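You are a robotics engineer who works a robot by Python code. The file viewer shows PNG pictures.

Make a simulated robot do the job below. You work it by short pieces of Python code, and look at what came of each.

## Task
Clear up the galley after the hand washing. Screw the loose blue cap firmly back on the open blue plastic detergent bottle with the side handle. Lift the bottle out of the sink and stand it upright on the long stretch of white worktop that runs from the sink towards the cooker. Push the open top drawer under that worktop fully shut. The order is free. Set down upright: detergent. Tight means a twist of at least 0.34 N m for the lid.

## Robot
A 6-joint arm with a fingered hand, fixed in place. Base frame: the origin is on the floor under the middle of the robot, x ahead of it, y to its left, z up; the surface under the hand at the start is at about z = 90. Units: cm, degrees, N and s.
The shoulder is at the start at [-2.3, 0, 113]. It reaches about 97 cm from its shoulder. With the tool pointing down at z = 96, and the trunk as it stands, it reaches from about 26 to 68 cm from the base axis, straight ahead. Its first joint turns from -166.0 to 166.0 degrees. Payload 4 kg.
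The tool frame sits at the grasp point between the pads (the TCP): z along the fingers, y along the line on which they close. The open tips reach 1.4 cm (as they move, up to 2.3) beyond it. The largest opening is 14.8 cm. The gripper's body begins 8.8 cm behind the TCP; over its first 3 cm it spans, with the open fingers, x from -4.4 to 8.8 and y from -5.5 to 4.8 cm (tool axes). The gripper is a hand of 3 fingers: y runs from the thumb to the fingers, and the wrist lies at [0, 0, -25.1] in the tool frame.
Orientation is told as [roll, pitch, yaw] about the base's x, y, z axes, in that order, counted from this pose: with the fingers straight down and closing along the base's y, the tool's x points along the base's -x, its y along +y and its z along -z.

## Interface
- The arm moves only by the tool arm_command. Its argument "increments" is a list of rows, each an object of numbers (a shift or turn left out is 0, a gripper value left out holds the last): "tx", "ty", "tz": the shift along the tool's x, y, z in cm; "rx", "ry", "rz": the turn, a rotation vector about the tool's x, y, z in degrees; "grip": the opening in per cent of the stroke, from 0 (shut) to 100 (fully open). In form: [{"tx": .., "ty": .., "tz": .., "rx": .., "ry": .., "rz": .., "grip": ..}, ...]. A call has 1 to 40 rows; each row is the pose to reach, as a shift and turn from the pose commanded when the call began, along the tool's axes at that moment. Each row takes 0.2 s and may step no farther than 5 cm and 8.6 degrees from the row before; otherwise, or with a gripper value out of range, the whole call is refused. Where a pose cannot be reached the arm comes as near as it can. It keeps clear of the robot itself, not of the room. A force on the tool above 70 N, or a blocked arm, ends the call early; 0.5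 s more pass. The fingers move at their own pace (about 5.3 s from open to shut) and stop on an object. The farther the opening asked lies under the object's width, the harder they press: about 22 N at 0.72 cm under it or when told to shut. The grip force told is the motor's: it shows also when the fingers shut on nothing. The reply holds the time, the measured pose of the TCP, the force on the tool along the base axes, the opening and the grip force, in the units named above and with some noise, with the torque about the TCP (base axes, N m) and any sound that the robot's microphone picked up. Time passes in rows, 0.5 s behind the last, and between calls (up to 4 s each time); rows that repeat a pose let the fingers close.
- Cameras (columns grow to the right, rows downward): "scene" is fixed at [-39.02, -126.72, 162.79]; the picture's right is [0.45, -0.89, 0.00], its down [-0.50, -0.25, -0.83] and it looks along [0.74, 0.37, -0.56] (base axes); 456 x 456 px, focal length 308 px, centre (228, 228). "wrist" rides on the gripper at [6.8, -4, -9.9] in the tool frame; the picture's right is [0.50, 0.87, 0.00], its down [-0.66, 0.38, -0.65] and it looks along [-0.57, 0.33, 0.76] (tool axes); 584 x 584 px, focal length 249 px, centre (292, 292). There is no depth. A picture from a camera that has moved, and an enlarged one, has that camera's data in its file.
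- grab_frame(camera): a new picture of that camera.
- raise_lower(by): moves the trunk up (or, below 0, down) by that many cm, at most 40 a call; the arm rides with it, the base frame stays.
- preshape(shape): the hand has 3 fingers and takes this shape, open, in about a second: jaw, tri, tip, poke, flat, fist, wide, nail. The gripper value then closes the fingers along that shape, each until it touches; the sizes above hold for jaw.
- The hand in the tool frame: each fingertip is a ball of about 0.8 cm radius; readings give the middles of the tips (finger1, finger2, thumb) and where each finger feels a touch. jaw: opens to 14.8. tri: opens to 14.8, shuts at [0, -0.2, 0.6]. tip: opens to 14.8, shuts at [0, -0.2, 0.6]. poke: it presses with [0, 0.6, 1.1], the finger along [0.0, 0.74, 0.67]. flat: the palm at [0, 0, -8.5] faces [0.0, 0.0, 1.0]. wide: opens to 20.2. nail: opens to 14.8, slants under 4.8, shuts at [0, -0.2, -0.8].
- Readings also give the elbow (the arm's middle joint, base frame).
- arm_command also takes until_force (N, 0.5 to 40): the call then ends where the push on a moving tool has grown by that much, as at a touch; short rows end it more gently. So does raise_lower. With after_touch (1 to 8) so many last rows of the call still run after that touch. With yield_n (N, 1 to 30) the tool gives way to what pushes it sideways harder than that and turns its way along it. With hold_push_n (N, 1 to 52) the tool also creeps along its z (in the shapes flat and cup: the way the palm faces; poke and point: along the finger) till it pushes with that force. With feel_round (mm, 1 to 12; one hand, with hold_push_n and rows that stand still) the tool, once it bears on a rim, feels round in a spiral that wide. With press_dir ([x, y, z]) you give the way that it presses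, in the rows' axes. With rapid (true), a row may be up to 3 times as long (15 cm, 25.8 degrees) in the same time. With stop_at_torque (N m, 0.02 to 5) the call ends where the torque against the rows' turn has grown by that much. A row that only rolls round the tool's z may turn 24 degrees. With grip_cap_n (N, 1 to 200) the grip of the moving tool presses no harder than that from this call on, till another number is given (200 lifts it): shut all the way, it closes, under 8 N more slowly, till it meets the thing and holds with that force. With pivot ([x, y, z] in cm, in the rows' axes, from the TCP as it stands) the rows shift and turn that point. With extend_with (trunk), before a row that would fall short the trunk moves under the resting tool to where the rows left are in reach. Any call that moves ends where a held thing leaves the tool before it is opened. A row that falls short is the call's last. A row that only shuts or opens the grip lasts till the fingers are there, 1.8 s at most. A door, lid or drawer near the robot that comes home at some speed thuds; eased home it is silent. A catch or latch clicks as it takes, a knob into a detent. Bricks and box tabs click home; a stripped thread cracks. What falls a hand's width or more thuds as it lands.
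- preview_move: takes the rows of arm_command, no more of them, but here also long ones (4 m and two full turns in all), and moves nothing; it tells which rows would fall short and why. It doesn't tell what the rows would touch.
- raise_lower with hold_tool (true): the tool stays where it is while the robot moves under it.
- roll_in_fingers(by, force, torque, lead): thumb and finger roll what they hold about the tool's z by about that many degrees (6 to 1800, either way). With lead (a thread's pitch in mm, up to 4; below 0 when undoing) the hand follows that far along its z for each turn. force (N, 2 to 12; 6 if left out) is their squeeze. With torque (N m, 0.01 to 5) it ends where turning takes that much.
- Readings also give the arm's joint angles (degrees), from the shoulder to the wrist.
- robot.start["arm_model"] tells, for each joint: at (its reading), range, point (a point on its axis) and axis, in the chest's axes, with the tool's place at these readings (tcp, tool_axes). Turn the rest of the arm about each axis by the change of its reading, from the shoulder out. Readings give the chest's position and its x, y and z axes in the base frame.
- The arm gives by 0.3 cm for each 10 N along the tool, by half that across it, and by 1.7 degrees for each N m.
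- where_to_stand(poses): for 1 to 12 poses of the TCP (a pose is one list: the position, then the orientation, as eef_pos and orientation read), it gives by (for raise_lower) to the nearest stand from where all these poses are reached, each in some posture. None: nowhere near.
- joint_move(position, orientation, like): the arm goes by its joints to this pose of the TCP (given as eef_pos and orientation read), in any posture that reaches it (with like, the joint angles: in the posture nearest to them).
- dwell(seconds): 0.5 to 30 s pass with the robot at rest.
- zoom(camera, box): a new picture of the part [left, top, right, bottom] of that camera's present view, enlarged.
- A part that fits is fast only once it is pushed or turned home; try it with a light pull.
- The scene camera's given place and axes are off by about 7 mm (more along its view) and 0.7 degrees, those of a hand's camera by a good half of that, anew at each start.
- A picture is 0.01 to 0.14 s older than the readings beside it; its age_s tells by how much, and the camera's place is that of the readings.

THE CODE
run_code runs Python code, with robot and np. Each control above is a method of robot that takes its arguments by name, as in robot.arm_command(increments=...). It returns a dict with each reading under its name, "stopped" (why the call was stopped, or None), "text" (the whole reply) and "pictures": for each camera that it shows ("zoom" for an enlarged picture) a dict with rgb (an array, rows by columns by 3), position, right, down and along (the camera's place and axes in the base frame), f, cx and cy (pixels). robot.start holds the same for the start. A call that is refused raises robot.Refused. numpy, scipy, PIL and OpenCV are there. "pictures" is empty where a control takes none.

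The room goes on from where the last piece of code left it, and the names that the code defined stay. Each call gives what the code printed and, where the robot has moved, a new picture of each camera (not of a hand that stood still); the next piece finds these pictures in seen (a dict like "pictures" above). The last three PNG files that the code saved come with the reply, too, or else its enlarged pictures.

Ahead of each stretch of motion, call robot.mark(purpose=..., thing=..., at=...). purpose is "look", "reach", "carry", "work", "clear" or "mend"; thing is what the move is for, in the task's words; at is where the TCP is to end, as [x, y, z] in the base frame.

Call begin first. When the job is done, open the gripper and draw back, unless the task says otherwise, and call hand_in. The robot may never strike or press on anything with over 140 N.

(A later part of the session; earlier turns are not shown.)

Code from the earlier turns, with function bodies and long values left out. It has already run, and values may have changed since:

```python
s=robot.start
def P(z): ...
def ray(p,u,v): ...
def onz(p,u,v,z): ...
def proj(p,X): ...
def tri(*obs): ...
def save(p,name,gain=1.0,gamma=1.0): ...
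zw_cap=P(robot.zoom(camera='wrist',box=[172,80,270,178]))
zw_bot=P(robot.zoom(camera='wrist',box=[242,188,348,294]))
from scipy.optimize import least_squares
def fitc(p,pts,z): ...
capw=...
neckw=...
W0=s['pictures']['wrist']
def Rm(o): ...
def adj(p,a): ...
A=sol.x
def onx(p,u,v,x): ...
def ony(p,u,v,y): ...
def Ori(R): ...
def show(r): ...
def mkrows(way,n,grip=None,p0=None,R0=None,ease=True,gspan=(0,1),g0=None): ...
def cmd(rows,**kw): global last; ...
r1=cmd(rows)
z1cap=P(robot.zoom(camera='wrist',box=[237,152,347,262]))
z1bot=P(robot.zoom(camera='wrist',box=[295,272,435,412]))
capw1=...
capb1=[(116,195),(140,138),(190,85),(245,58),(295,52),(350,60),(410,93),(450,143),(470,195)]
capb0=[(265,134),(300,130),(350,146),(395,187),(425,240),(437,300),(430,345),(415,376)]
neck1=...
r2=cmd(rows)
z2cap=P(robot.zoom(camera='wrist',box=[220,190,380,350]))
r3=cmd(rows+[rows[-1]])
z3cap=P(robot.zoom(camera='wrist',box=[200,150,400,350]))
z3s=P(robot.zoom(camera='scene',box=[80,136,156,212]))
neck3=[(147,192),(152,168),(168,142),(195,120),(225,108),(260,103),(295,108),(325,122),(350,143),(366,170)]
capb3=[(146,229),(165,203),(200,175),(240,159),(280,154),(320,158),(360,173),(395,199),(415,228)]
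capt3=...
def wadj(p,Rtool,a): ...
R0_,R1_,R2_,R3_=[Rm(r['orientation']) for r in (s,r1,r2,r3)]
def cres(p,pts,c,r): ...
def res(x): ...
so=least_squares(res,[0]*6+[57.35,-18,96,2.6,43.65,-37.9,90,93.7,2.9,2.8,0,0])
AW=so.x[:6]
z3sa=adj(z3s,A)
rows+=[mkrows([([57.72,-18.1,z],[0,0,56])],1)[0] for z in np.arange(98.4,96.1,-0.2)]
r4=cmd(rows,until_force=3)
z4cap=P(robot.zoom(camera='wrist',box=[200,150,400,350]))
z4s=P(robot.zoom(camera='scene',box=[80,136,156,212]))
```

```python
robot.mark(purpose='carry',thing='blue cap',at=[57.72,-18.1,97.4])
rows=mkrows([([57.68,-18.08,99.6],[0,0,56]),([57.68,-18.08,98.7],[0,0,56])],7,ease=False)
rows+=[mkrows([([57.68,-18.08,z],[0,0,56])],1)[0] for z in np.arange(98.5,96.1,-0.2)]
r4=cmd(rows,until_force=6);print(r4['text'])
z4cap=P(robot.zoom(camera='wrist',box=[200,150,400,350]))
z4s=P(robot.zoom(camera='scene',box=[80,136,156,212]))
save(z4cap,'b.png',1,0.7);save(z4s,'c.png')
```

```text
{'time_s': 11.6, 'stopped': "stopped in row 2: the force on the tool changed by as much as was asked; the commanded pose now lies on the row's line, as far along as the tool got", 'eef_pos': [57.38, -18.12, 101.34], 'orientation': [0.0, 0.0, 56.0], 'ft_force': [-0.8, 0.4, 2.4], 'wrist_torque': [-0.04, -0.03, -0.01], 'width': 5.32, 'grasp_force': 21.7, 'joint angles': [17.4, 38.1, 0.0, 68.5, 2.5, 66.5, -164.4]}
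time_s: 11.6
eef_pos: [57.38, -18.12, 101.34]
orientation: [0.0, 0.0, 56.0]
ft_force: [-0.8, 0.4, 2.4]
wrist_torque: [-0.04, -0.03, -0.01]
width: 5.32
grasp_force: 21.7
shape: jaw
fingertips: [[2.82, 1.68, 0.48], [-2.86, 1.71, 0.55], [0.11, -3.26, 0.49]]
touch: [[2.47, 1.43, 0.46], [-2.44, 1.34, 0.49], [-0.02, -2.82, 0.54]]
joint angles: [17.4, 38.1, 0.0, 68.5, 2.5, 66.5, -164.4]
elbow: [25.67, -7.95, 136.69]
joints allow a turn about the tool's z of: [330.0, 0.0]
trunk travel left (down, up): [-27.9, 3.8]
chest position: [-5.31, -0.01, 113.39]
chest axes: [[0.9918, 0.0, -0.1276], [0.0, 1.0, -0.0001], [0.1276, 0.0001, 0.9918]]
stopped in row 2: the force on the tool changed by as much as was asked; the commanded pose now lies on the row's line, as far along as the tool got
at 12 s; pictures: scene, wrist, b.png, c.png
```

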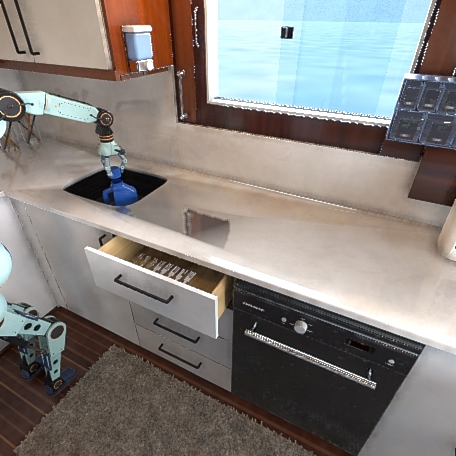

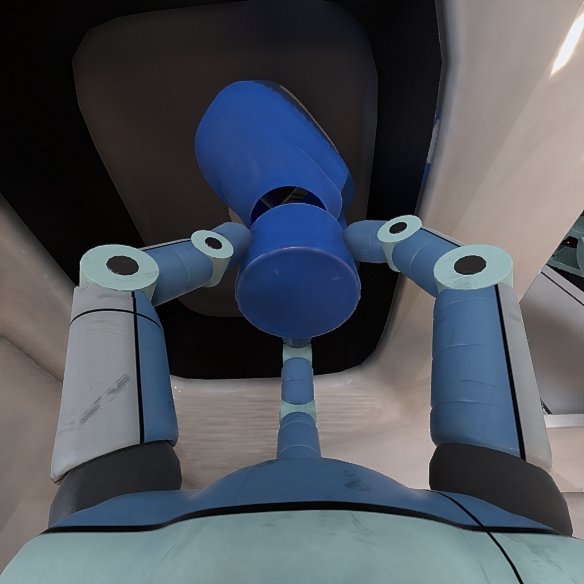

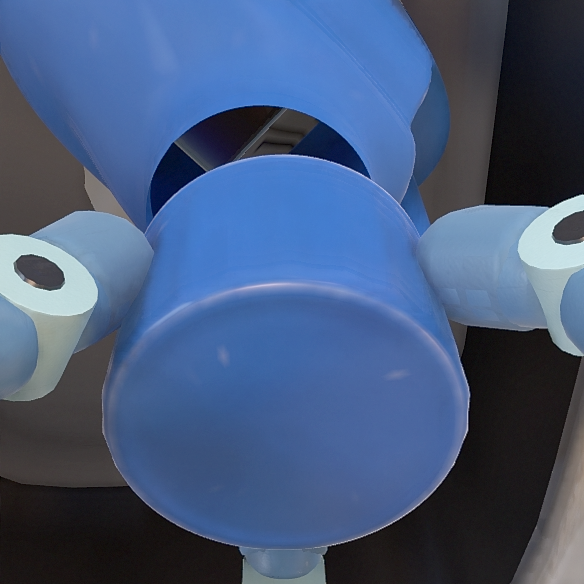

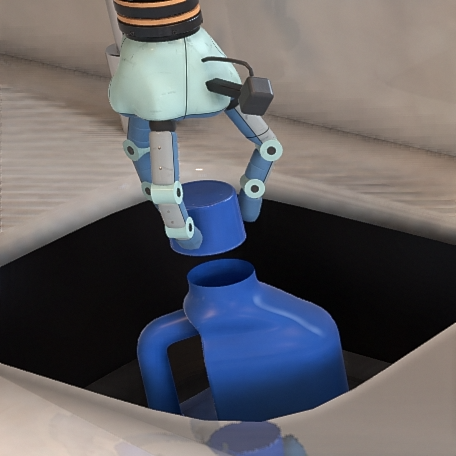

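```python
d=robot.dwell(seconds=1.0);print(d['text'])
za_=P(robot.zoom(camera='scene',box=[0,60,170,230]))
zb_=P(robot.zoom(camera='scene',box=[96,158,136,198]))
save(za_,'a.png');save(zb_,'b.png',1,0.55)
```

```text
time_s: 12.6
eef_pos: [57.38, -18.12, 101.34]
orientation: [0.1, 0.0, 56.0]
ft_force: [-0.5, 1.0, 2.0]
mean force: [-0.39, 0.14, 1.29]
wrist_torque: [-0.03, -0.02, 0.01]
width: 5.32
grasp_force: 22.2
shape: jaw
fingertips: [[2.82, 1.68, 0.48], [-2.86, 1.71, 0.55], [0.11, -3.26, 0.49]]
touch: [[2.44, 1.34, 0.48], [-2.56, 1.43, 0.56], [0.04, -2.78, 0.46]]
joint angles: [17.4, 38.1, 0.0, 68.5, 2.5, 66.5, -164.4]
elbow: [25.67, -7.95, 136.69]
trunk travel left (down, up): [-27.9, 3.8]
chest position: [-5.3, -0.01, 113.4]
chest axes: [[0.9918, 0.0, -0.1276], [0.0, 1.0, -0.0001], [0.1276, 0.0001, 0.9918]]
at 13 s; pictures: scene, wrist, a.png, b.png
```

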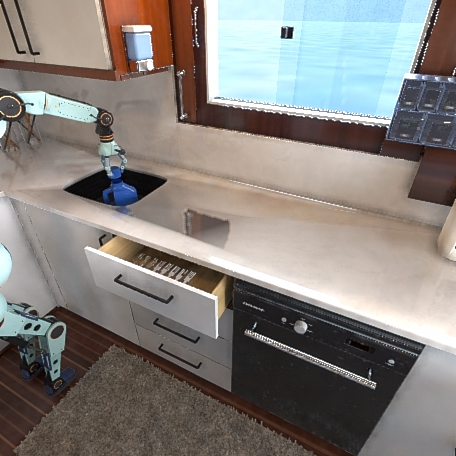

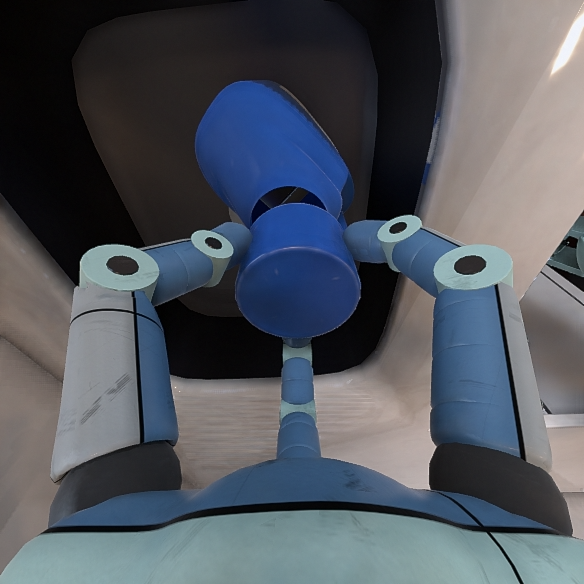

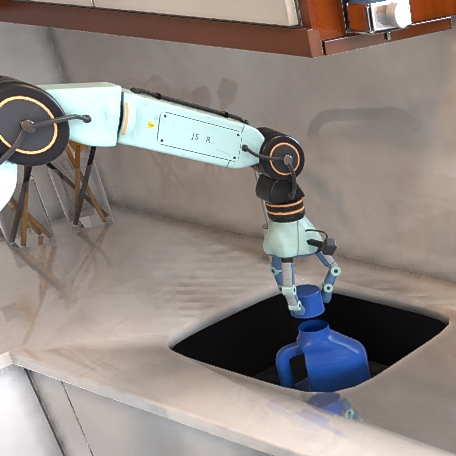

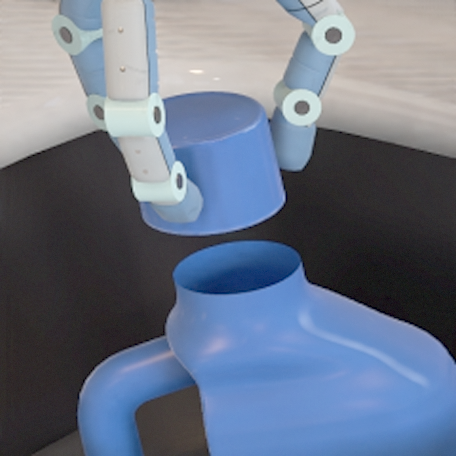

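```python
from scipy.ndimage import map_coordinates, gaussian_filter
def snap(p,pts,w=6):
    im=np.array(p['rgb']).astype(float); im=np.stack([gaussian_filter(im[...,c],1.0) for c in range(3)],-1)
    pts=np.array(pts,float);out=[]
    t=np.gradient(pts,axis=0);t/=np.linalg.norm(t,axis=1)[:,None]
    for q,tt in zip(pts,t):
        n=np.array([-tt[1],tt[0]]);k=np.arange(-w,w+.01,0.25)
        L=q[None]+k[:,None]*n[None]
        v=np.stack([map_coordinates(im[...,c],[L[:,1]-.5,L[:,0]-.5],order=1) for c in range(3)],-1)
        g=np.linalg.norm(np.gradient(gaussian_filter(v,(2,0)),axis=0),axis=1)
        out.append(L[g.argmax()])
    return np.array(out)
z5=P(robot.zoom(camera='wrist',box=[200,150,400,350]))
last=d
R5=Rm(d['orientation']);z5a=wadj(z5,R5,AW)
n5=snap(z5,np.array(neck3)+[3,2]);b5=snap(z5,np.array(capb3)+[1,1],4);t5=snap(z5,np.array(capt3[2:])+[1,1],4)
for z in (95.5,95.66,95.8,96): print('neck',z,fitc(z5a,n5,z))
for z in (98.7,98.9,99.1): print('cap bottom',z,fitc(z5a,b5,z))
for z in (102.5,102.8): print('cap top',z,fitc(z5a,t5,z))
```

```text
neck 95.5 (array([ 57.73, -18.08,   2.57]), np.float64(0.03645377839587738))
neck 95.66 (array([ 57.73, -18.15,   2.54]), np.float64(0.03608133022878013))
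neck 95.8 (array([ 57.72, -18.22,   2.52]), np.float64(0.03575543807331227))
neck 96 (array([ 57.71, -18.31,   2.49]), np.float64(0.03528987788327331))
cap bottom 98.7 (array([ 57.32, -17.85,   2.94]), np.float64(0.005102106009092999))
cap bottom 98.9 (array([ 57.32, -17.97,   2.89]), np.float64(0.0050202114162045675))
cap bottom 99.1 (array([ 57.31, -18.09,   2.84]), np.float64(0.00493831682121737))
cap top 102.5 (array([ 57.31, -17.73,   2.91]), np.float64(0.0848166697146997))
cap top 102.8 (array([ 57.3 , -18.  ,   2.81]), np.float64(0.08187850821536058))
at 13 s; pictures: 038_zoom.png
```

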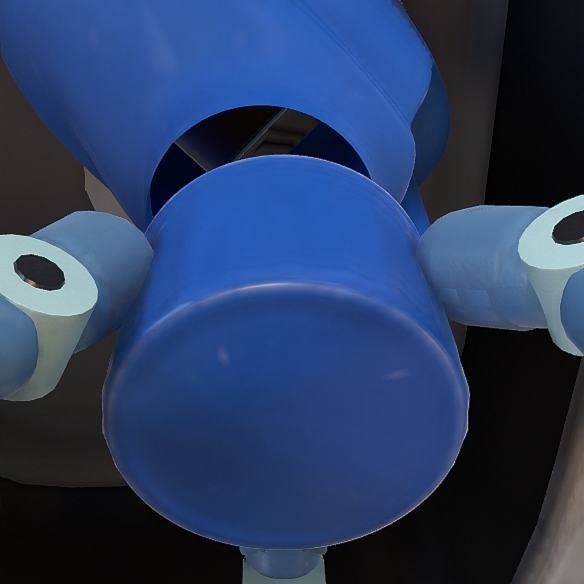

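```python
robot.mark(purpose='work',thing='blue cap',at=[57.73,-18.13,99])
rows=mkrows([([57.5,-18.12,101.5],[0,0,56]),([57.73,-18.13,101.45],[0,0,56])],3,ease=False)
cmd(rows)
r5=cmd([{'tz':0}]*10,hold_push_n=8,feel_round=5);print(r5['text'])
z5=P(robot.zoom(camera='wrist',box=[200,150,400,350]))
zb_=P(robot.zoom(camera='scene',box=[80,136,156,212]))
save(z5,'a.png',1,0.7);save(zb_,'b.png',1,0.8)
```

```text
{'time_s': 13.4, 'stopped': None, 'eef_pos': [57.71, -18.09, 101.32], 'orientation': [0.1, 0.0, 56.0], 'ft_force': [-0.4, -0.3, 0.9], 'wrist_torque': [0.0, 0.01, 0.01], 'width': 5.33, 'grasp_force': 22.5, 'joint angles': [17.3, 38.6, 0.0, 67.5, 2.4, 67.0, -164.3]}
{'time_s': 32.4, 'stopped': None, 'eef_pos': [57.35, -18.16, 97.95], 'orientation': [-0.3, -0.2, 56.1], 'ft_force': [3.5, -1.2, 4.1], 'wrist_torque': [-0.02, -0.19, -0.02], 'width': 5.43, 'grasp_force': 21.9, 'joint angles': [17.5, 39.7, 0.0, 71.2, 2.7, 61.7, -164.7]}
time_s: 32.4
eef_pos: [57.35, -18.16, 97.95]
orientation: [-0.3, -0.2, 56.1]
ft_force: [3.5, -1.2, 4.1]
mean force: [-0.38, 0.26, 4.86]
wrist_torque: [-0.02, -0.19, -0.02]
width: 5.43
grasp_force: 21.9
shape: jaw
fingertips: [[2.83, 1.48, 0.55], [-2.84, 1.39, 0.4], [-0.09, -3.42, 0.48]]
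touch: [[2.47, 1.16, 0.56], [-2.57, 1.09, 0.49], [0.03, -3.1, 0.51]]
joint angles: [17.5, 39.7, 0.0, 71.2, 2.7, 61.7, -164.7]
elbow: [26.52, -7.9, 135.97]
joints allow a turn about the tool's z of: [330.0, 0.0]
the tool went since the first touch: [-0.39, -0.07, 0.04]
trunk travel left (down, up): [-27.9, 3.8]
chest position: [-5.28, -0.03, 113.4]
chest axes: [[0.9918, 0.0, -0.1278], [0.0, 1.0, 0.0001], [0.1278, -0.0001, 0.9918]]
at 32 s; pictures: scene, wrist, a.png, b.png
```

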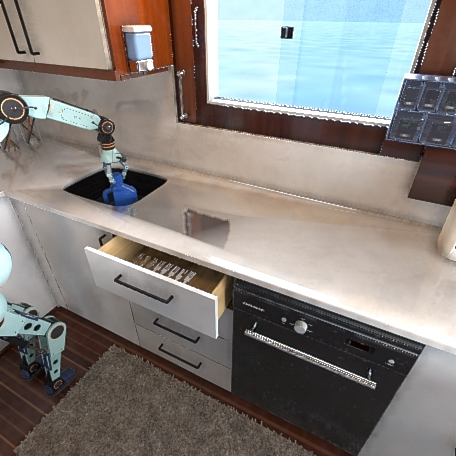

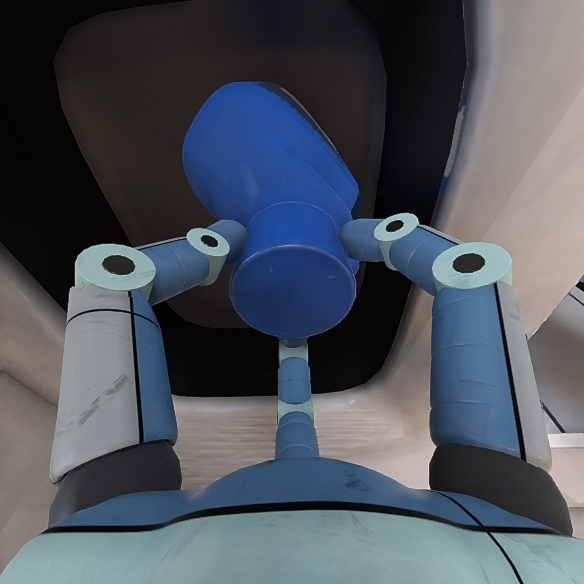

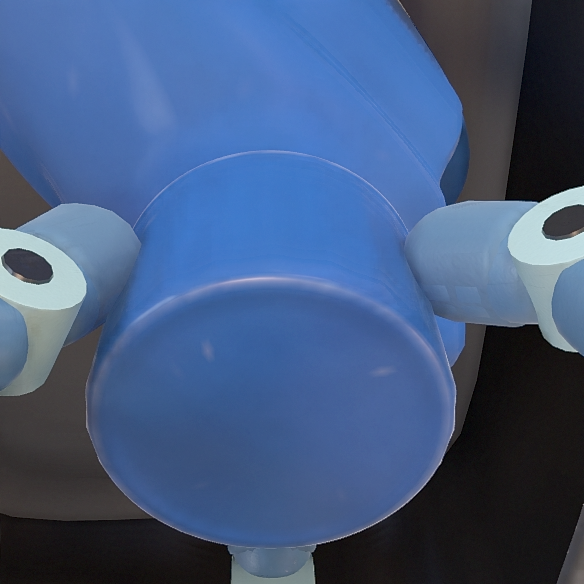

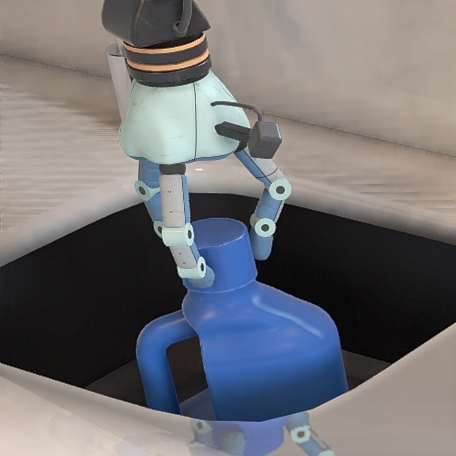

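```python
robot.mark(purpose='work',thing='blue cap',at=[57.72,-18.12,97.8])
Rn=Rm(last['orientation']);sh=Rn.T@np.array([0.38,0.02,0])
rows=[];
angs=[0,4,12]+list(range(24,169,12))
for i,a in enumerate(angs):
    k=min(1,(i+1)/2)
    rows.append(dict(tx=float(sh[0]*k),ty=float(sh[1]*k),rz=float(a)))
r6=cmd(rows,hold_push_n=8,stop_at_torque=0.5);print(r6['text'])
zb_=P(robot.zoom(camera='scene',box=[80,136,156,212]))
save(zb_,'b.png',1,0.8)
```

```text
{'time_s': 36.1, 'stopped': None, 'eef_pos': [57.73, -18.26, 97.72], 'orientation': [0.4, -0.3, -111.9], 'ft_force': [4.5, -3.7, 5.8], 'wrist_torque': [0.04, -0.01, 0.06], 'width': 5.43, 'grasp_force': 22.3, 'joint angles': [17.3, 40.5, 0.0, 70.1, 2.1, 62.0, 3.8]}
time_s: 36.1
eef_pos: [57.73, -18.26, 97.72]
orientation: [0.4, -0.3, -111.9]
ft_force: [4.5, -3.7, 5.8]
wrist_torque: [0.04, -0.01, 0.06]
width: 5.43
grasp_force: 22.3
shape: jaw
fingertips: [[2.88, 1.57, 0.45], [-2.86, 1.52, 0.48], [0.02, -3.4, 0.43]]
touch: [[2.5, 1.25, 0.51], [-2.62, 1.14, 0.54], [-0.03, -2.94, 0.56]]
joint angles: [17.3, 40.5, 0.0, 70.1, 2.1, 62.0, 3.8]
elbow: [27.14, -8.24, 135.56]
joints allow a turn about the tool's z of: [160.0, -170.0]
trunk travel left (down, up): [-27.9, 3.8]
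chest position: [-5.29, -0.05, 113.4]
chest axes: [[0.9918, 0.0, -0.1277], [0.0, 1.0, 0.0002], [0.1277, -0.0002, 0.9918]]
at 36 s; pictures: scene, wrist, b.png
```

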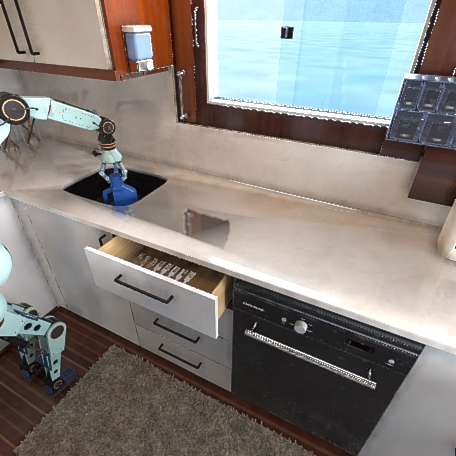

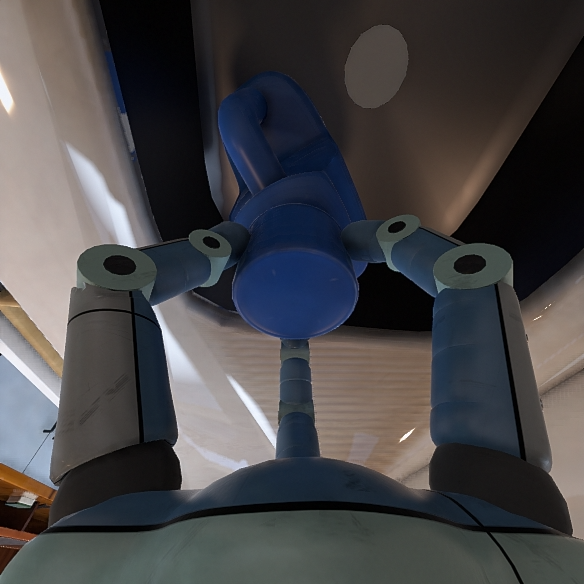

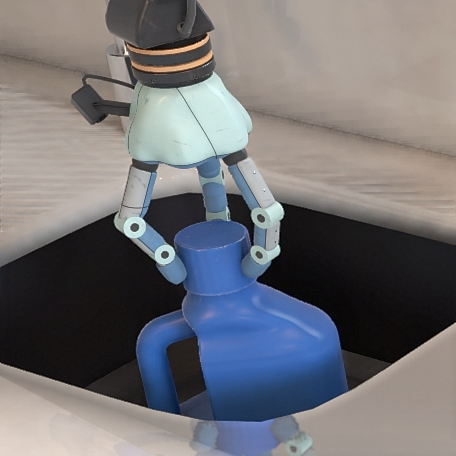

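```python
robot.mark(purpose='work',thing='blue cap',at=[57.8,-18.3,97.6])
Rn=Rm(last['orientation']);sh=Rn.T@np.array([0.08,-0.05,0])
rows=[]
angs=[4,12]+list(range(20,157,8))
for i,a in enumerate(angs):
    k=min(1,(i+1)/2)
    rows.append(dict(tx=float(sh[0]*k),ty=float(sh[1]*k),rz=float(a)))
r7=cmd(rows,hold_push_n=10,stop_at_torque=0.45);print(r7['text'])
zb_=P(robot.zoom(camera='scene',box=[80,136,156,212]))
save(zb_,'b.png',1,0.8)
```

```text
{'time_s': 41.3, 'stopped': None, 'eef_pos': [57.54, -18.14, 97.51], 'orientation': [-0.3, 0.0, 93.0], 'ft_force': [1.2, 0.6, 10.1], 'wrist_torque': [0.07, -0.01, 0.48], 'width': 5.49, 'grasp_force': 21.7, 'joint angles': [17.3, 40.7, 0.0, 70.1, 2.6, 61.9, 158.7]}
time_s: 41.3
eef_pos: [57.54, -18.14, 97.51]
orientation: [-0.3, 0.0, 93.0]
ft_force: [1.2, 0.6, 10.1]
wrist_torque: [0.07, -0.01, 0.48]
width: 5.49
grasp_force: 21.7
shape: jaw
fingertips: [[2.85, 1.5, 0.53], [-3.09, 1.45, 0.44], [-0.07, -3.45, 0.43]]
touch: [[2.39, 1.22, 0.54], [-2.62, 1.1, 0.49], [-0.01, -3.02, 0.54]]
joint angles: [17.3, 40.7, 0.0, 70.1, 2.6, 61.9, 158.7]
elbow: [26.86, -8.28, 135.21]
joints allow a turn about the tool's z of: [10.0, -330.0]
trunk travel left (down, up): [-27.9, 3.8]
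chest position: [-5.41, -0.07, 113.42]
chest axes: [[0.9919, 0.0, -0.1269], [0.0, 1.0, -0.0003], [0.1269, 0.0003, 0.9919]]
at 41 s; pictures: scene, wrist, b.png
```

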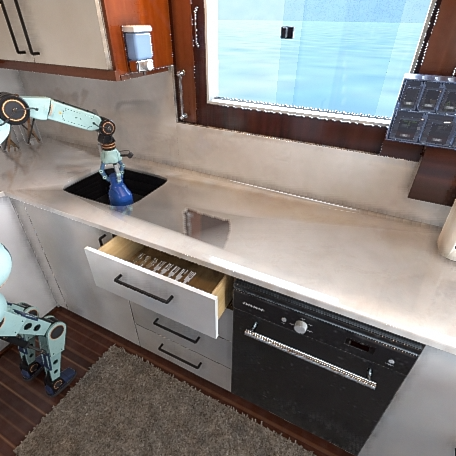

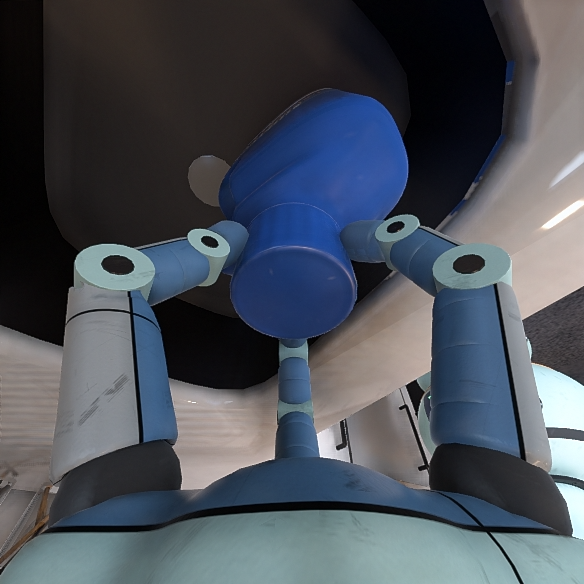

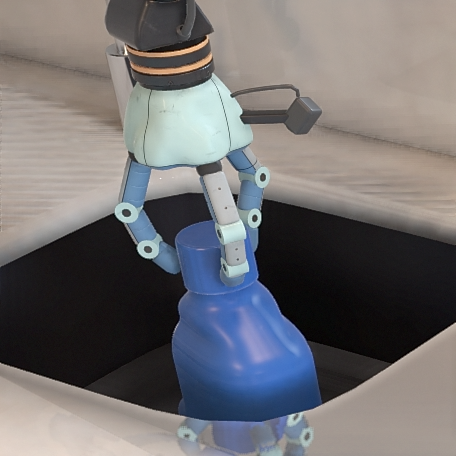

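```python
z7=P(robot.zoom(camera='wrist',box=[180,70,460,350]))
robot.mark(purpose='work',thing='blue cap',at=[57.55,-18.14,97.4])
rows=[dict(rz=a) for a in (0.3,0.6,1,1.6,2.5,3.5,4.6,5.8,7)]
r8=cmd(rows,hold_push_n=16,stop_at_torque=0.15);print(r8['text'])
z8=P(robot.zoom(camera='wrist',box=[180,70,460,350]))
save(z7,'a.png',1,0.6);save(z8,'b.png',1,0.6)
```

```text
{'time_s': 43.6, 'stopped': None, 'eef_pos': [57.78, -18.12, 97.49], 'orientation': [-0.4, 0.3, 85.6], 'ft_force': [3.5, 1.7, 14.6], 'wrist_torque': [-0.02, -0.13, 0.19], 'width': 5.51, 'grasp_force': 21.7, 'joint angles': [17.2, 40.8, 0.0, 70.1, 2.3, 61.7, 166.2]}
time_s: 43.6
eef_pos: [57.78, -18.12, 97.49]
orientation: [-0.4, 0.3, 85.6]
ft_force: [3.5, 1.7, 14.6]
wrist_torque: [-0.02, -0.13, 0.19]
width: 5.51
grasp_force: 21.7
shape: jaw
fingertips: [[3.04, 1.38, 0.54], [-2.68, 1.57, 0.5], [-0.07, -3.45, 0.43]]
touch: [[2.65, 1.09, 0.47], [-2.37, 1.27, 0.37], [0.0, -3.08, 0.51]]
joint angles: [17.2, 40.8, 0.0, 70.1, 2.3, 61.7, 166.2]
elbow: [26.86, -8.46, 135.01]
joints allow a turn about the tool's z of: [0.0, -340.0]
trunk travel left (down, up): [-27.9, 3.8]
chest position: [-5.4, -0.04, 113.41]
chest axes: [[0.9919, -0.0001, -0.127], [0.0, 1.0, -0.0005], [0.127, 0.0005, 0.9919]]
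at 44 s; pictures: scene, wrist, a.png, b.png
```

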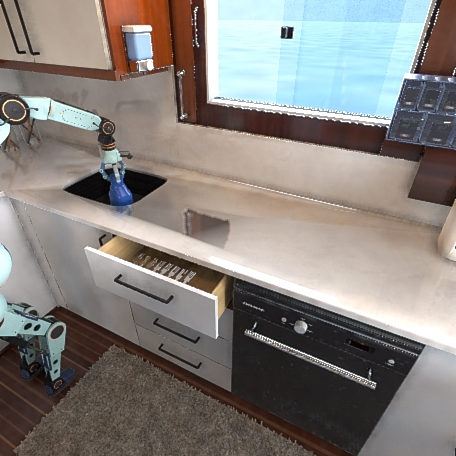

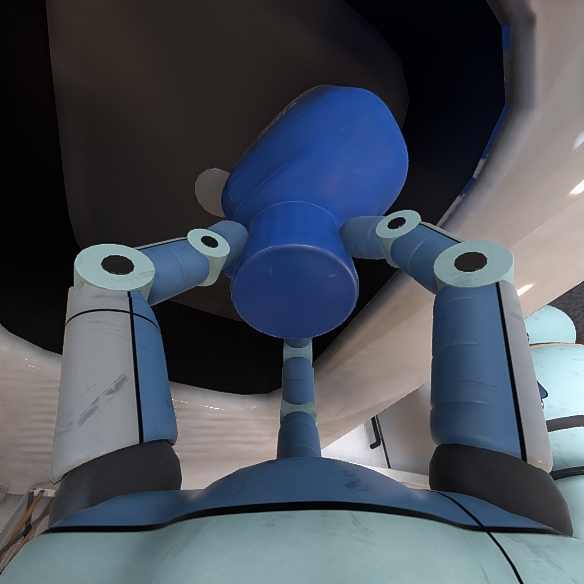

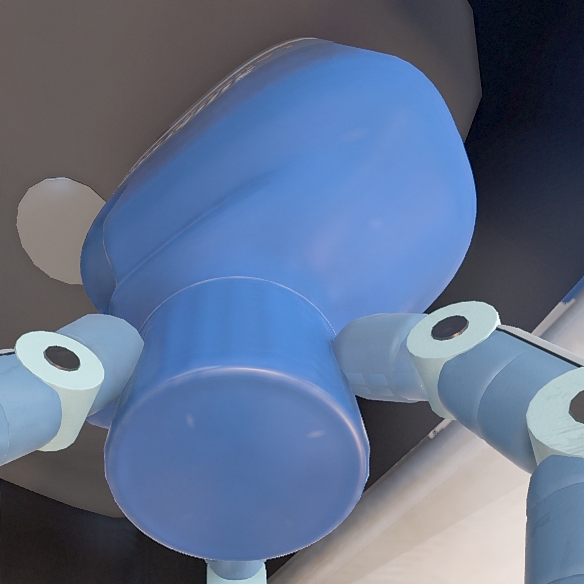

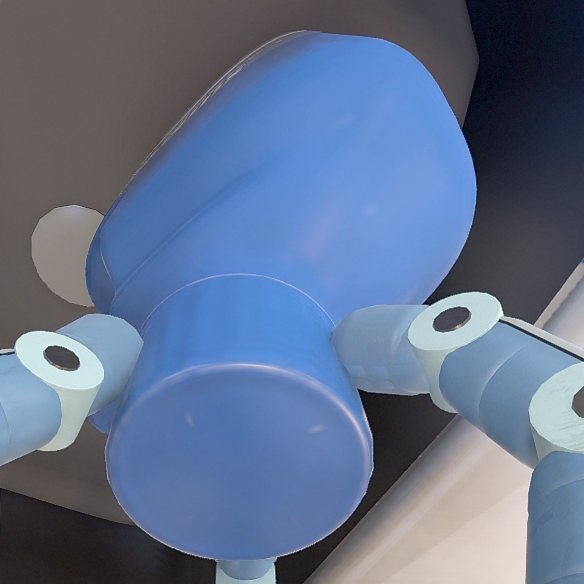

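```python
d=robot.dwell(seconds=0.5);print(d['text']);last=d
z9=P(robot.zoom(camera='wrist',box=[180,70,460,350]))
R7,R8=Rm(r7['orientation']),Rm(r8['orientation'])
for p,R,a,b,c in ((z7,R7,(191,421),(317,434),(357,134)),(z8,R8,(189,419),(318,429),(341,122))):
    pa=wadj(p,R,AW);Aa=onz(pa,*a,98.95);Bb=onz(pa,*b,98.95);C=onz(pa,*c,90.5)
    print('cap specks az',np.degrees(np.arctan2(*(Bb-Aa)[1::-1])),Aa,Bb,'bottle speck',C,np.degrees(np.arctan2(C[1]+18.15,C[0]-57.8)))
zb_=P(robot.zoom(camera='scene',box=[80,136,156,212]))
Wn=P(robot.grab_frame(camera='wrist'))
save(z9,'a.png',1,0.6);save(zb_,'b.png',1,0.8);save(Wn,'c.png',1,0.45)
```

```text
time_s: 44.1
eef_pos: [57.79, -18.12, 97.49]
orientation: [-0.4, 0.3, 85.6]
ft_force: [2.6, 2.5, 14.2]
mean force: [2.25, 1.94, 14.5]
wrist_torque: [0.0, -0.09, 0.26]
width: 5.51
grasp_force: 22.3
shape: jaw
fingertips: [[3.04, 1.38, 0.54], [-2.68, 1.57, 0.5], [-0.07, -3.45, 0.43]]
touch: [[2.54, 1.06, 0.57], [-2.41, 1.23, 0.39], [0.05, -2.95, 0.48]]
joint angles: [17.2, 40.8, 0.0, 70.1, 2.3, 61.7, 166.3]
elbow: [26.86, -8.46, 135.01]
trunk travel left (down, up): [-27.9, 3.8]
chest position: [-5.4, -0.05, 113.42]
chest axes: [[0.9919, -0.0001, -0.127], [0.0, 1.0, -0.0005], [0.127, 0.0005, 0.9919]]
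cap specks az -153.8877647089106 [ 59.13 -18.55  98.95] [ 56.81 -19.69  98.95] bottle speck [ 57.66 -24.06  90.5 ] -91.36579923837928
cap specks az -159.405572119707 [ 59.34 -18.84  98.95] [ 56.91 -19.76  98.95] bottle speck [ 57.69 -24.09  90.5 ] -91.10370819065012
at 44 s; pictures: scene, wrist, a.png, b.png, c.png
```

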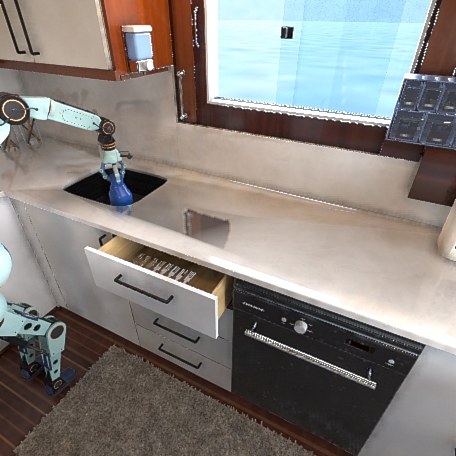

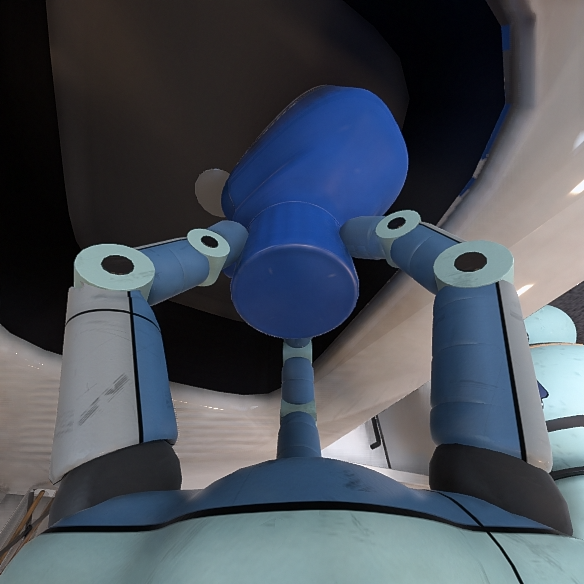

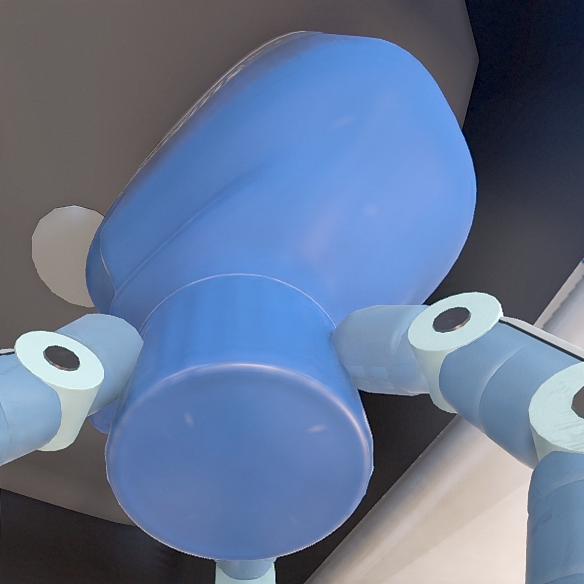

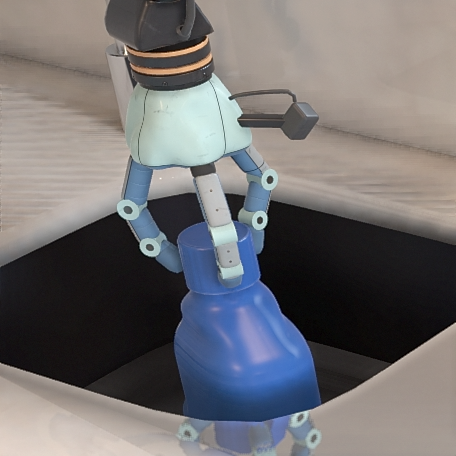

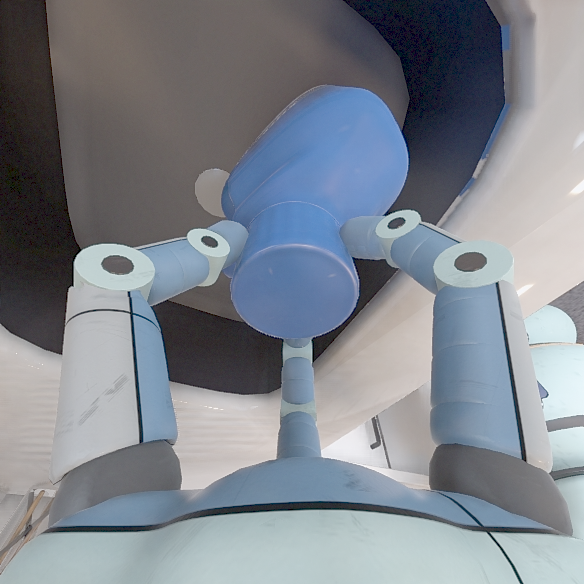

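```python
robot.mark(purpose='reach',thing='blue cap',at=[57.95,-18.2,97.5])
Rn=Rm(last['orientation']);sh=Rn.T@np.array([0.2,-0.05,0.42])
b=dict(tx=float(sh[0]),ty=float(sh[1]),tz=float(sh[2]))
rows=[dict(b,grip=36),dict(b,grip=52)]+[dict(b,rz=-float(a)) for a in (6,20,40,60,80,100,114,120)]
r9=cmd(rows);print(r9['text'])
z9=P(robot.zoom(camera='wrist',box=[200,150,400,350]))
zb9=P(robot.zoom(camera='scene',box=[80,136,156,212]))
save(z9,'a.png',1,0.6);save(zb9,'b.png',1,0.8)
```

```text
{'time_s': 47.4, 'stopped': None, 'eef_pos': [57.83, -18.24, 97.31], 'orientation': [0.0, 0.1, -154.9], 'ft_force': [0.3, 0.2, -0.2], 'wrist_torque': [-0.02, 0.02, -0.02], 'width': 7.7, 'grasp_force': 0.0, 'joint angles': [17.3, 41.3, 0.0, 69.5, 2.5, 62.2, 46.6]}
time_s: 47.4
eef_pos: [57.83, -18.24, 97.31]
orientation: [0.0, 0.1, -154.9]
ft_force: [0.3, 0.2, -0.2]
wrist_torque: [-0.02, 0.02, -0.02]
width: 7.7
grasp_force: 0.0
shape: jaw
fingertips: [[3.98, 2.43, 0.53], [-3.99, 2.29, 0.59], [-0.03, -4.62, 0.51]]
joint angles: [17.3, 41.3, 0.0, 69.5, 2.5, 62.2, 46.6]
elbow: [27.23, -8.25, 134.78]
joints allow a turn about the tool's z of: [120.0, -220.0]
trunk travel left (down, up): [-27.9, 3.8]
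chest position: [-5.27, -0.03, 113.38]
chest axes: [[0.9918, 0.0, -0.1277], [0.0, 1.0, 0.0], [0.1277, 0.0, 0.9918]]
at 47 s; pictures: scene, wrist, a.png, b.png
```

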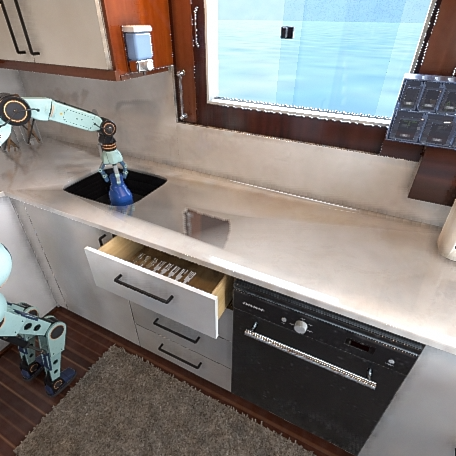

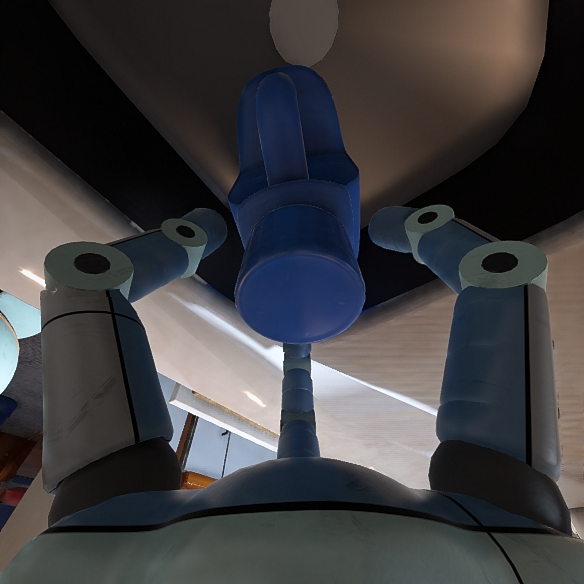

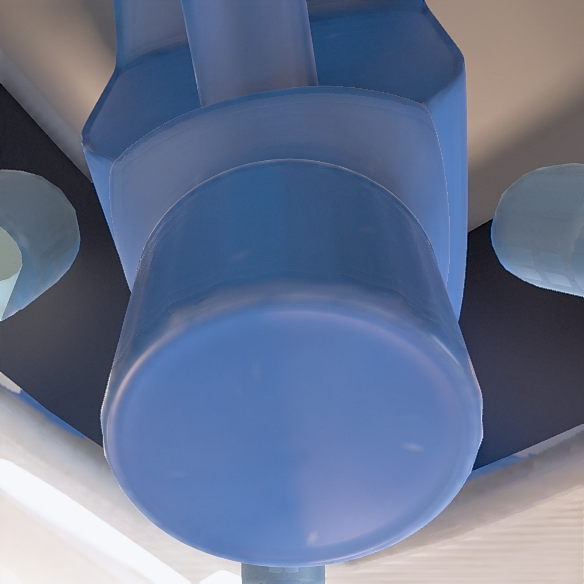

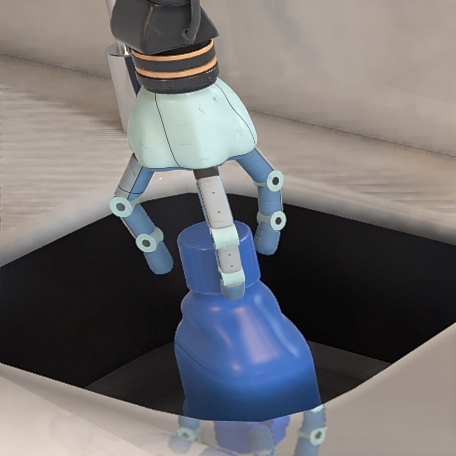

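```python
R9=Rm(r9['orientation']);z9a=wadj(z9,R9,AW)
b9=snap(z9,[(143,250),(165,212),(200,183),(245,164),(290,159),(335,165),(375,182),(410,212),(435,255)],4)
t9=snap(z9,[(103,448),(130,500),(180,543),(240,564),(295,568),(360,558),(420,527),(465,480),(483,435)],4)
for z in (94.8,95.0,95.2): print('cap bottom',z,fitc(z9a,b9,z))
for z in (98.7,98.9,99.1): print('cap top',z,fitc(z9a,t9,z))
z3a=wadj(z3cap,R3_,AW);print('ref',fitc(z3a,capb3,98.95),fitc(z3a,capt3,102.8),r3['eef_pos'])
W9=wadj(seen['wrist'],R9,AW)
print('handle',[onz(W9,u,v,z) for u,v,z in((285,178,92),(278,85,88),(278,75,84))])
W8=wadj(Wn,R8,AW)
print('body',[onz(W8,u,v,88) for u,v in((360,90),(390,110),(408,160),(400,190),(375,213),(300,100))])
print('rim',[onz(W8,u,v,90) for u,v in((505,10),(512,100),(490,160),(430,235),(345,320),(275,385),(230,395),(170,382))])
print('floor edge',[[onz(W8,u,v,z) for u,v in((350,5),(405,75),(410,120),(50,60),(65,200))] for z in (73,75)])
```

```text
cap bottom 94.8 (array([ 57.82, -18.7 ,   2.99]), np.float64(0.03125848370394646))
cap bottom 95.0 (array([ 57.88, -18.59,   2.94]), np.float64(0.030753453524269947))
cap bottom 95.2 (array([ 57.95, -18.48,   2.89]), np.float64(0.03024842338470002))
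cap top 98.7 (array([ 57.74, -18.83,   2.99]), np.float64(0.04035545000898155))
cap top 98.9 (array([ 57.84, -18.67,   2.92]), np.float64(0.039403542375288314))
cap top 99.1 (array([ 57.94, -18.51,   2.85]), np.float64(0.0384516347247037))
ref (array([ 57.28, -17.97,   2.87]), np.float64(0.008909563802961706)) (array([ 57.27, -17.95,   2.8 ]), np.float64(0.03563311932451585)) [57.27, -17.97, 101.34]
handle [array([ 59.17, -15.41,  92.  ]), array([ 61.14, -11.81,  88.  ]), array([ 61.3 , -11.31,  84.  ])]
body [array([ 57.37, -26.11,  88.  ]), array([ 55.09, -26.12,  88.  ]), array([ 52.08, -24.41,  88.  ]), array([ 51.19, -22.57,  88.  ]), array([ 51.77, -20.31,  88.  ]), array([ 60.42, -24.11,  88.  ])]
rim [array([ 53.36, -31.28,  90.  ]), array([ 49.94, -29.23,  90.  ]), array([ 48.37, -26.66,  90.  ]), array([ 47.89, -21.17,  90.  ]), array([ 48.55, -10.53,  90.  ]), array([50.02,  3.85, 90.  ]), array([54.59,  9.04, 90.  ]), array([62.61,  9.28, 90.  ])]
floor edge [[array([ 58.93, -31.89,  73.  ]), array([ 51.03, -30.3 ,  73.  ]), array([ 47.84, -27.54,  73.  ]), array([ 84.35, -15.6 ,  73.  ]), array([84.3 ,  0.14, 73.  ])], [array([ 59.05, -31.47,  75.  ]), array([ 51.62, -29.97,  75.  ]), array([ 48.61, -27.37,  75.  ]), array([ 83.  , -16.12,  75.  ]), array([82.95, -1.3 , 75.  ])]]
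at 47 s; pictures: none, as the robot has not moved
```

```python
robot.mark(purpose='work',thing='blue cap',at=[57.96,-18.44,97.6])
rows=mkrows([([57.96,-18.44,97.65],[0,0,-154.9])],2,grip=46,ease=False)
rows+=[dict(rows[-1],grip=26),dict(rows[-1],grip=26)]
r10=cmd(rows);print(r10['fingertips'],r10.get('mean force'))
z10=P(robot.zoom(camera='wrist',box=[150,55,450,355]))
angs=[0,0,0.5,1.5,3]+list(np.arange(5.5,46,2.5))
r11=cmd([dict(rz=float(a)) for a in angs],hold_push_n=18,stop_at_torque=0.55);print(r11['text'])
z11=P(robot.zoom(camera='wrist',box=[150,55,450,355]))
zb11=P(robot.zoom(camera='scene',box=[80,136,156,212]))
save(z10,'a.png',1,0.6);save(z11,'b.png',1,0.6);save(zb11,'c.png',1,0.8)
```

```text
{'time_s': 48.8, 'stopped': None, 'eef_pos': [58.03, -18.35, 97.49], 'orientation': [0.0, 0.1, -154.9], 'ft_force': [-0.9, 1.9, -0.1], 'wrist_torque': [-0.01, -0.01, 0.07], 'width': 5.54, 'grasp_force': 21.8, 'joint angles': [17.5, 41.5, 0.0, 68.8, 2.5, 62.7, 46.4]}
[[2.85, 1.57, 0.49], [-2.77, 1.54, 0.5], [0.01, -3.58, 0.53]] [-0.36, 0.97, -0.18]
{'time_s': 55.1, 'stopped': 'stopped in row 19: the torque grew by the amount asked; the commanded pose is now the measured one', 'eef_pos': [58.14, -18.42, 97.23], 'orientation': [-0.1, 1.1, 169.8], 'ft_force': [0.1, 0.7, 4.6], 'wrist_torque': [-0.02, -0.03, 0.27], 'width': 5.65, 'grasp_force': 21.8, 'joint angles': [17.5, 41.3, 0.0, 69.5, 2.8, 61.2, 81.6]}
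time_s: 55.1
eef_pos: [58.14, -18.42, 97.23]
orientation: [-0.1, 1.1, 169.8]
ft_force: [0.1, 0.7, 4.6]
wrist_torque: [-0.02, -0.03, 0.27]
width: 5.65
grasp_force: 21.8
shape: jaw
fingertips: [[3.41, 1.06, 0.39], [-2.02, 1.99, 0.34], [-0.08, -3.49, 0.48]]
touch: [[2.99, 1.02, 0.39], [-1.64, 1.69, 0.32], [0.05, -3.12, 0.51]]
joint angles: [17.5, 41.3, 0.0, 69.5, 2.8, 61.2, 81.6]
elbow: [27.19, -8.43, 135.15]
joints allow a turn about the tool's z of: [90.0, -250.0]
trunk travel left (down, up): [-27.9, 3.8]
chest position: [-5.3, -0.0, 113.36]
chest axes: [[0.9918, 0.0, -0.1277], [0.0, 1.0, -0.0002], [0.1277, 0.0002, 0.9918]]
stopped in row 19: the torque grew by the amount asked; the commanded pose is now the measured one
at 55 s; pictures: scene, wrist, a.png, b.png, c.png
```

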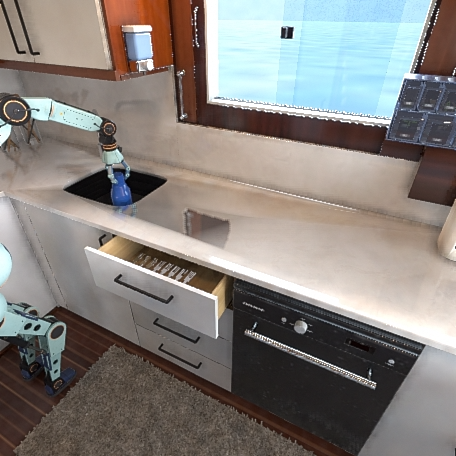

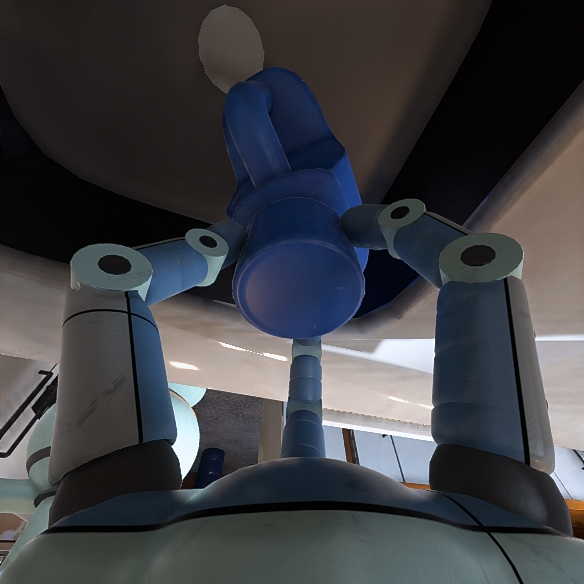

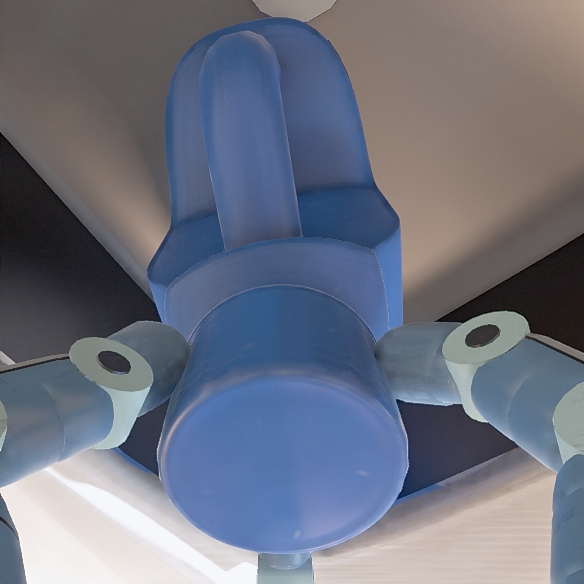

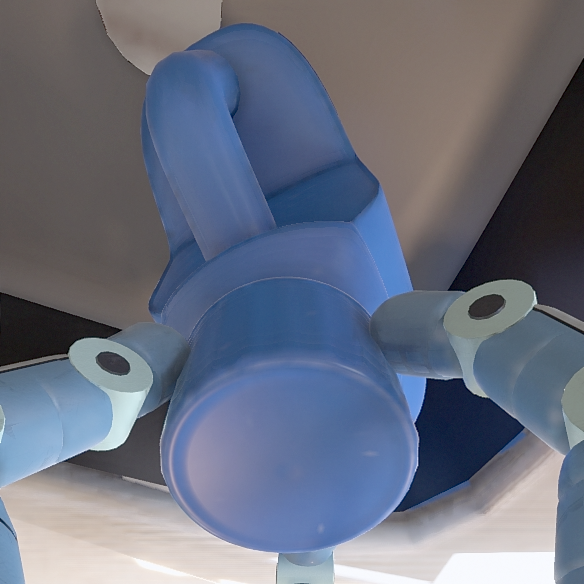

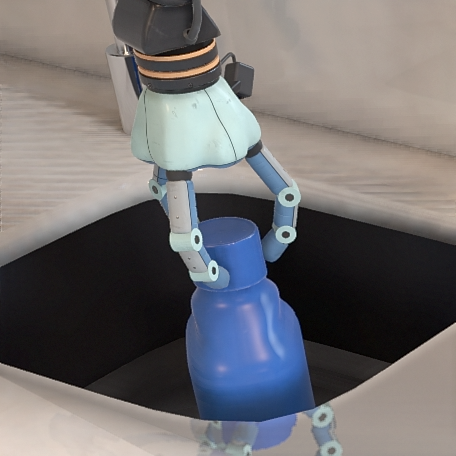

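```python
for p,r,a,b,h0,h1,k0,k1 in ((z10,r10,(360,473),(293,533),(262,241),(237,70),(148,272),(400,222)),(z11,r11,(370,453),(321,528),(241,243),(185,85),(150,305),(380,186))):
    pa=wadj(p,Rm(r['orientation']),AW)
    az=lambda q,w,z:round(float(np.degrees(np.arctan2(*(onz(pa,*w,z)-onz(pa,*q,z))[1::-1]))),1)
    print('cap',az(a,b,99.1),'handle',az(h0,h1,91.8),'body corners',az(k0,k1,90),onz(pa,*k0,90),onz(pa,*k1,90),onz(pa,*h1,91))
```

```text
cap -160.9 handle 62.8 body corners -24.2 [ 54.79 -14.64  90.  ] [ 62.78 -18.24  90.  ] [ 60.84 -12.08  91.  ]
cap 178.2 handle 37.9 body corners -44.4 [ 56.84 -13.9   90.  ] [ 63.11 -20.04  90.  ] [ 63.58 -13.79  91.  ]
at 55 s; pictures: none, as the robot has not moved
```

```python
W6=wadj(r6['pictures']['wrist'],Rm(r6['orientation']),AW) if r6['pictures'] else None
def camat(r):
    R=Rm(r['orientation']);p=dict(W0)
    R0=Rm(s['orientation'])
    for k in('right','down','along'): p[k]=R@R0.T@W0[k]
    p['position']=np.array(r['eef_pos'])+R@R0.T@(W0['position']-np.array(s['eef_pos']))
    return wadj(p,R,AW)
W6=camat(r6);W11=camat(r11);z7a=wadj(z7,R7,AW)
for z in (68,70,72,74):
    print(z,fitc(W6,[(345,75),(355,42),(385,24),(405,38),(408,62),(392,98),(368,108),(350,97)],z)[0],fitc(W11,[(198,42),(206,15),(226,5),(250,18),(263,48),(207,78)],z)[0],fitc(z7a,[(17,220),(30,189),(58,177),(90,187),(30,257),(60,281)],z)[0])
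W0a=wadj(zw_bot,R0_,AW)
for z in (68,70,72): print(z,[onz(W0a,u,v,z) for u,v in((150,105),(250,72),(370,50))])
zc2=P(robot.zoom(camera='scene',box=[80,10,190,120]))
zd=P(robot.zoom(camera='scene',box=[120,150,300,330]))
save(zc2,'a.png');save(zd,'b.png');save(seen['wrist'],'c.png',1,0.45)
```

```text
68 [66.18 -8.72  3.69] [65.4  -8.31  3.74] [65.58 -7.89  3.71]
70 [65.69 -8.83  3.5 ] [65.37 -8.69  3.55] [65.39 -8.71  3.52]
72 [65.19 -8.94  3.31] [65.34 -9.06  3.36] [65.19 -9.54  3.33]
74 [64.7  -9.05  3.13] [65.31 -9.44  3.17] [ 64.99 -10.36   3.14]
68 [array([ 59.75, -24.87,  68.  ]), array([ 55.99, -21.52,  68.  ]), array([ 52.3, -17.2,  68. ])]
70 [array([ 58.98, -25.09,  70.  ]), array([ 55.33, -21.85,  70.  ]), array([ 51.76, -17.67,  70.  ])]
72 [array([ 58.2 , -25.32,  72.  ]), array([ 54.67, -22.18,  72.  ]), array([ 51.22, -18.13,  72.  ])]
at 55 s; pictures: a.png, b.png, c.png
```

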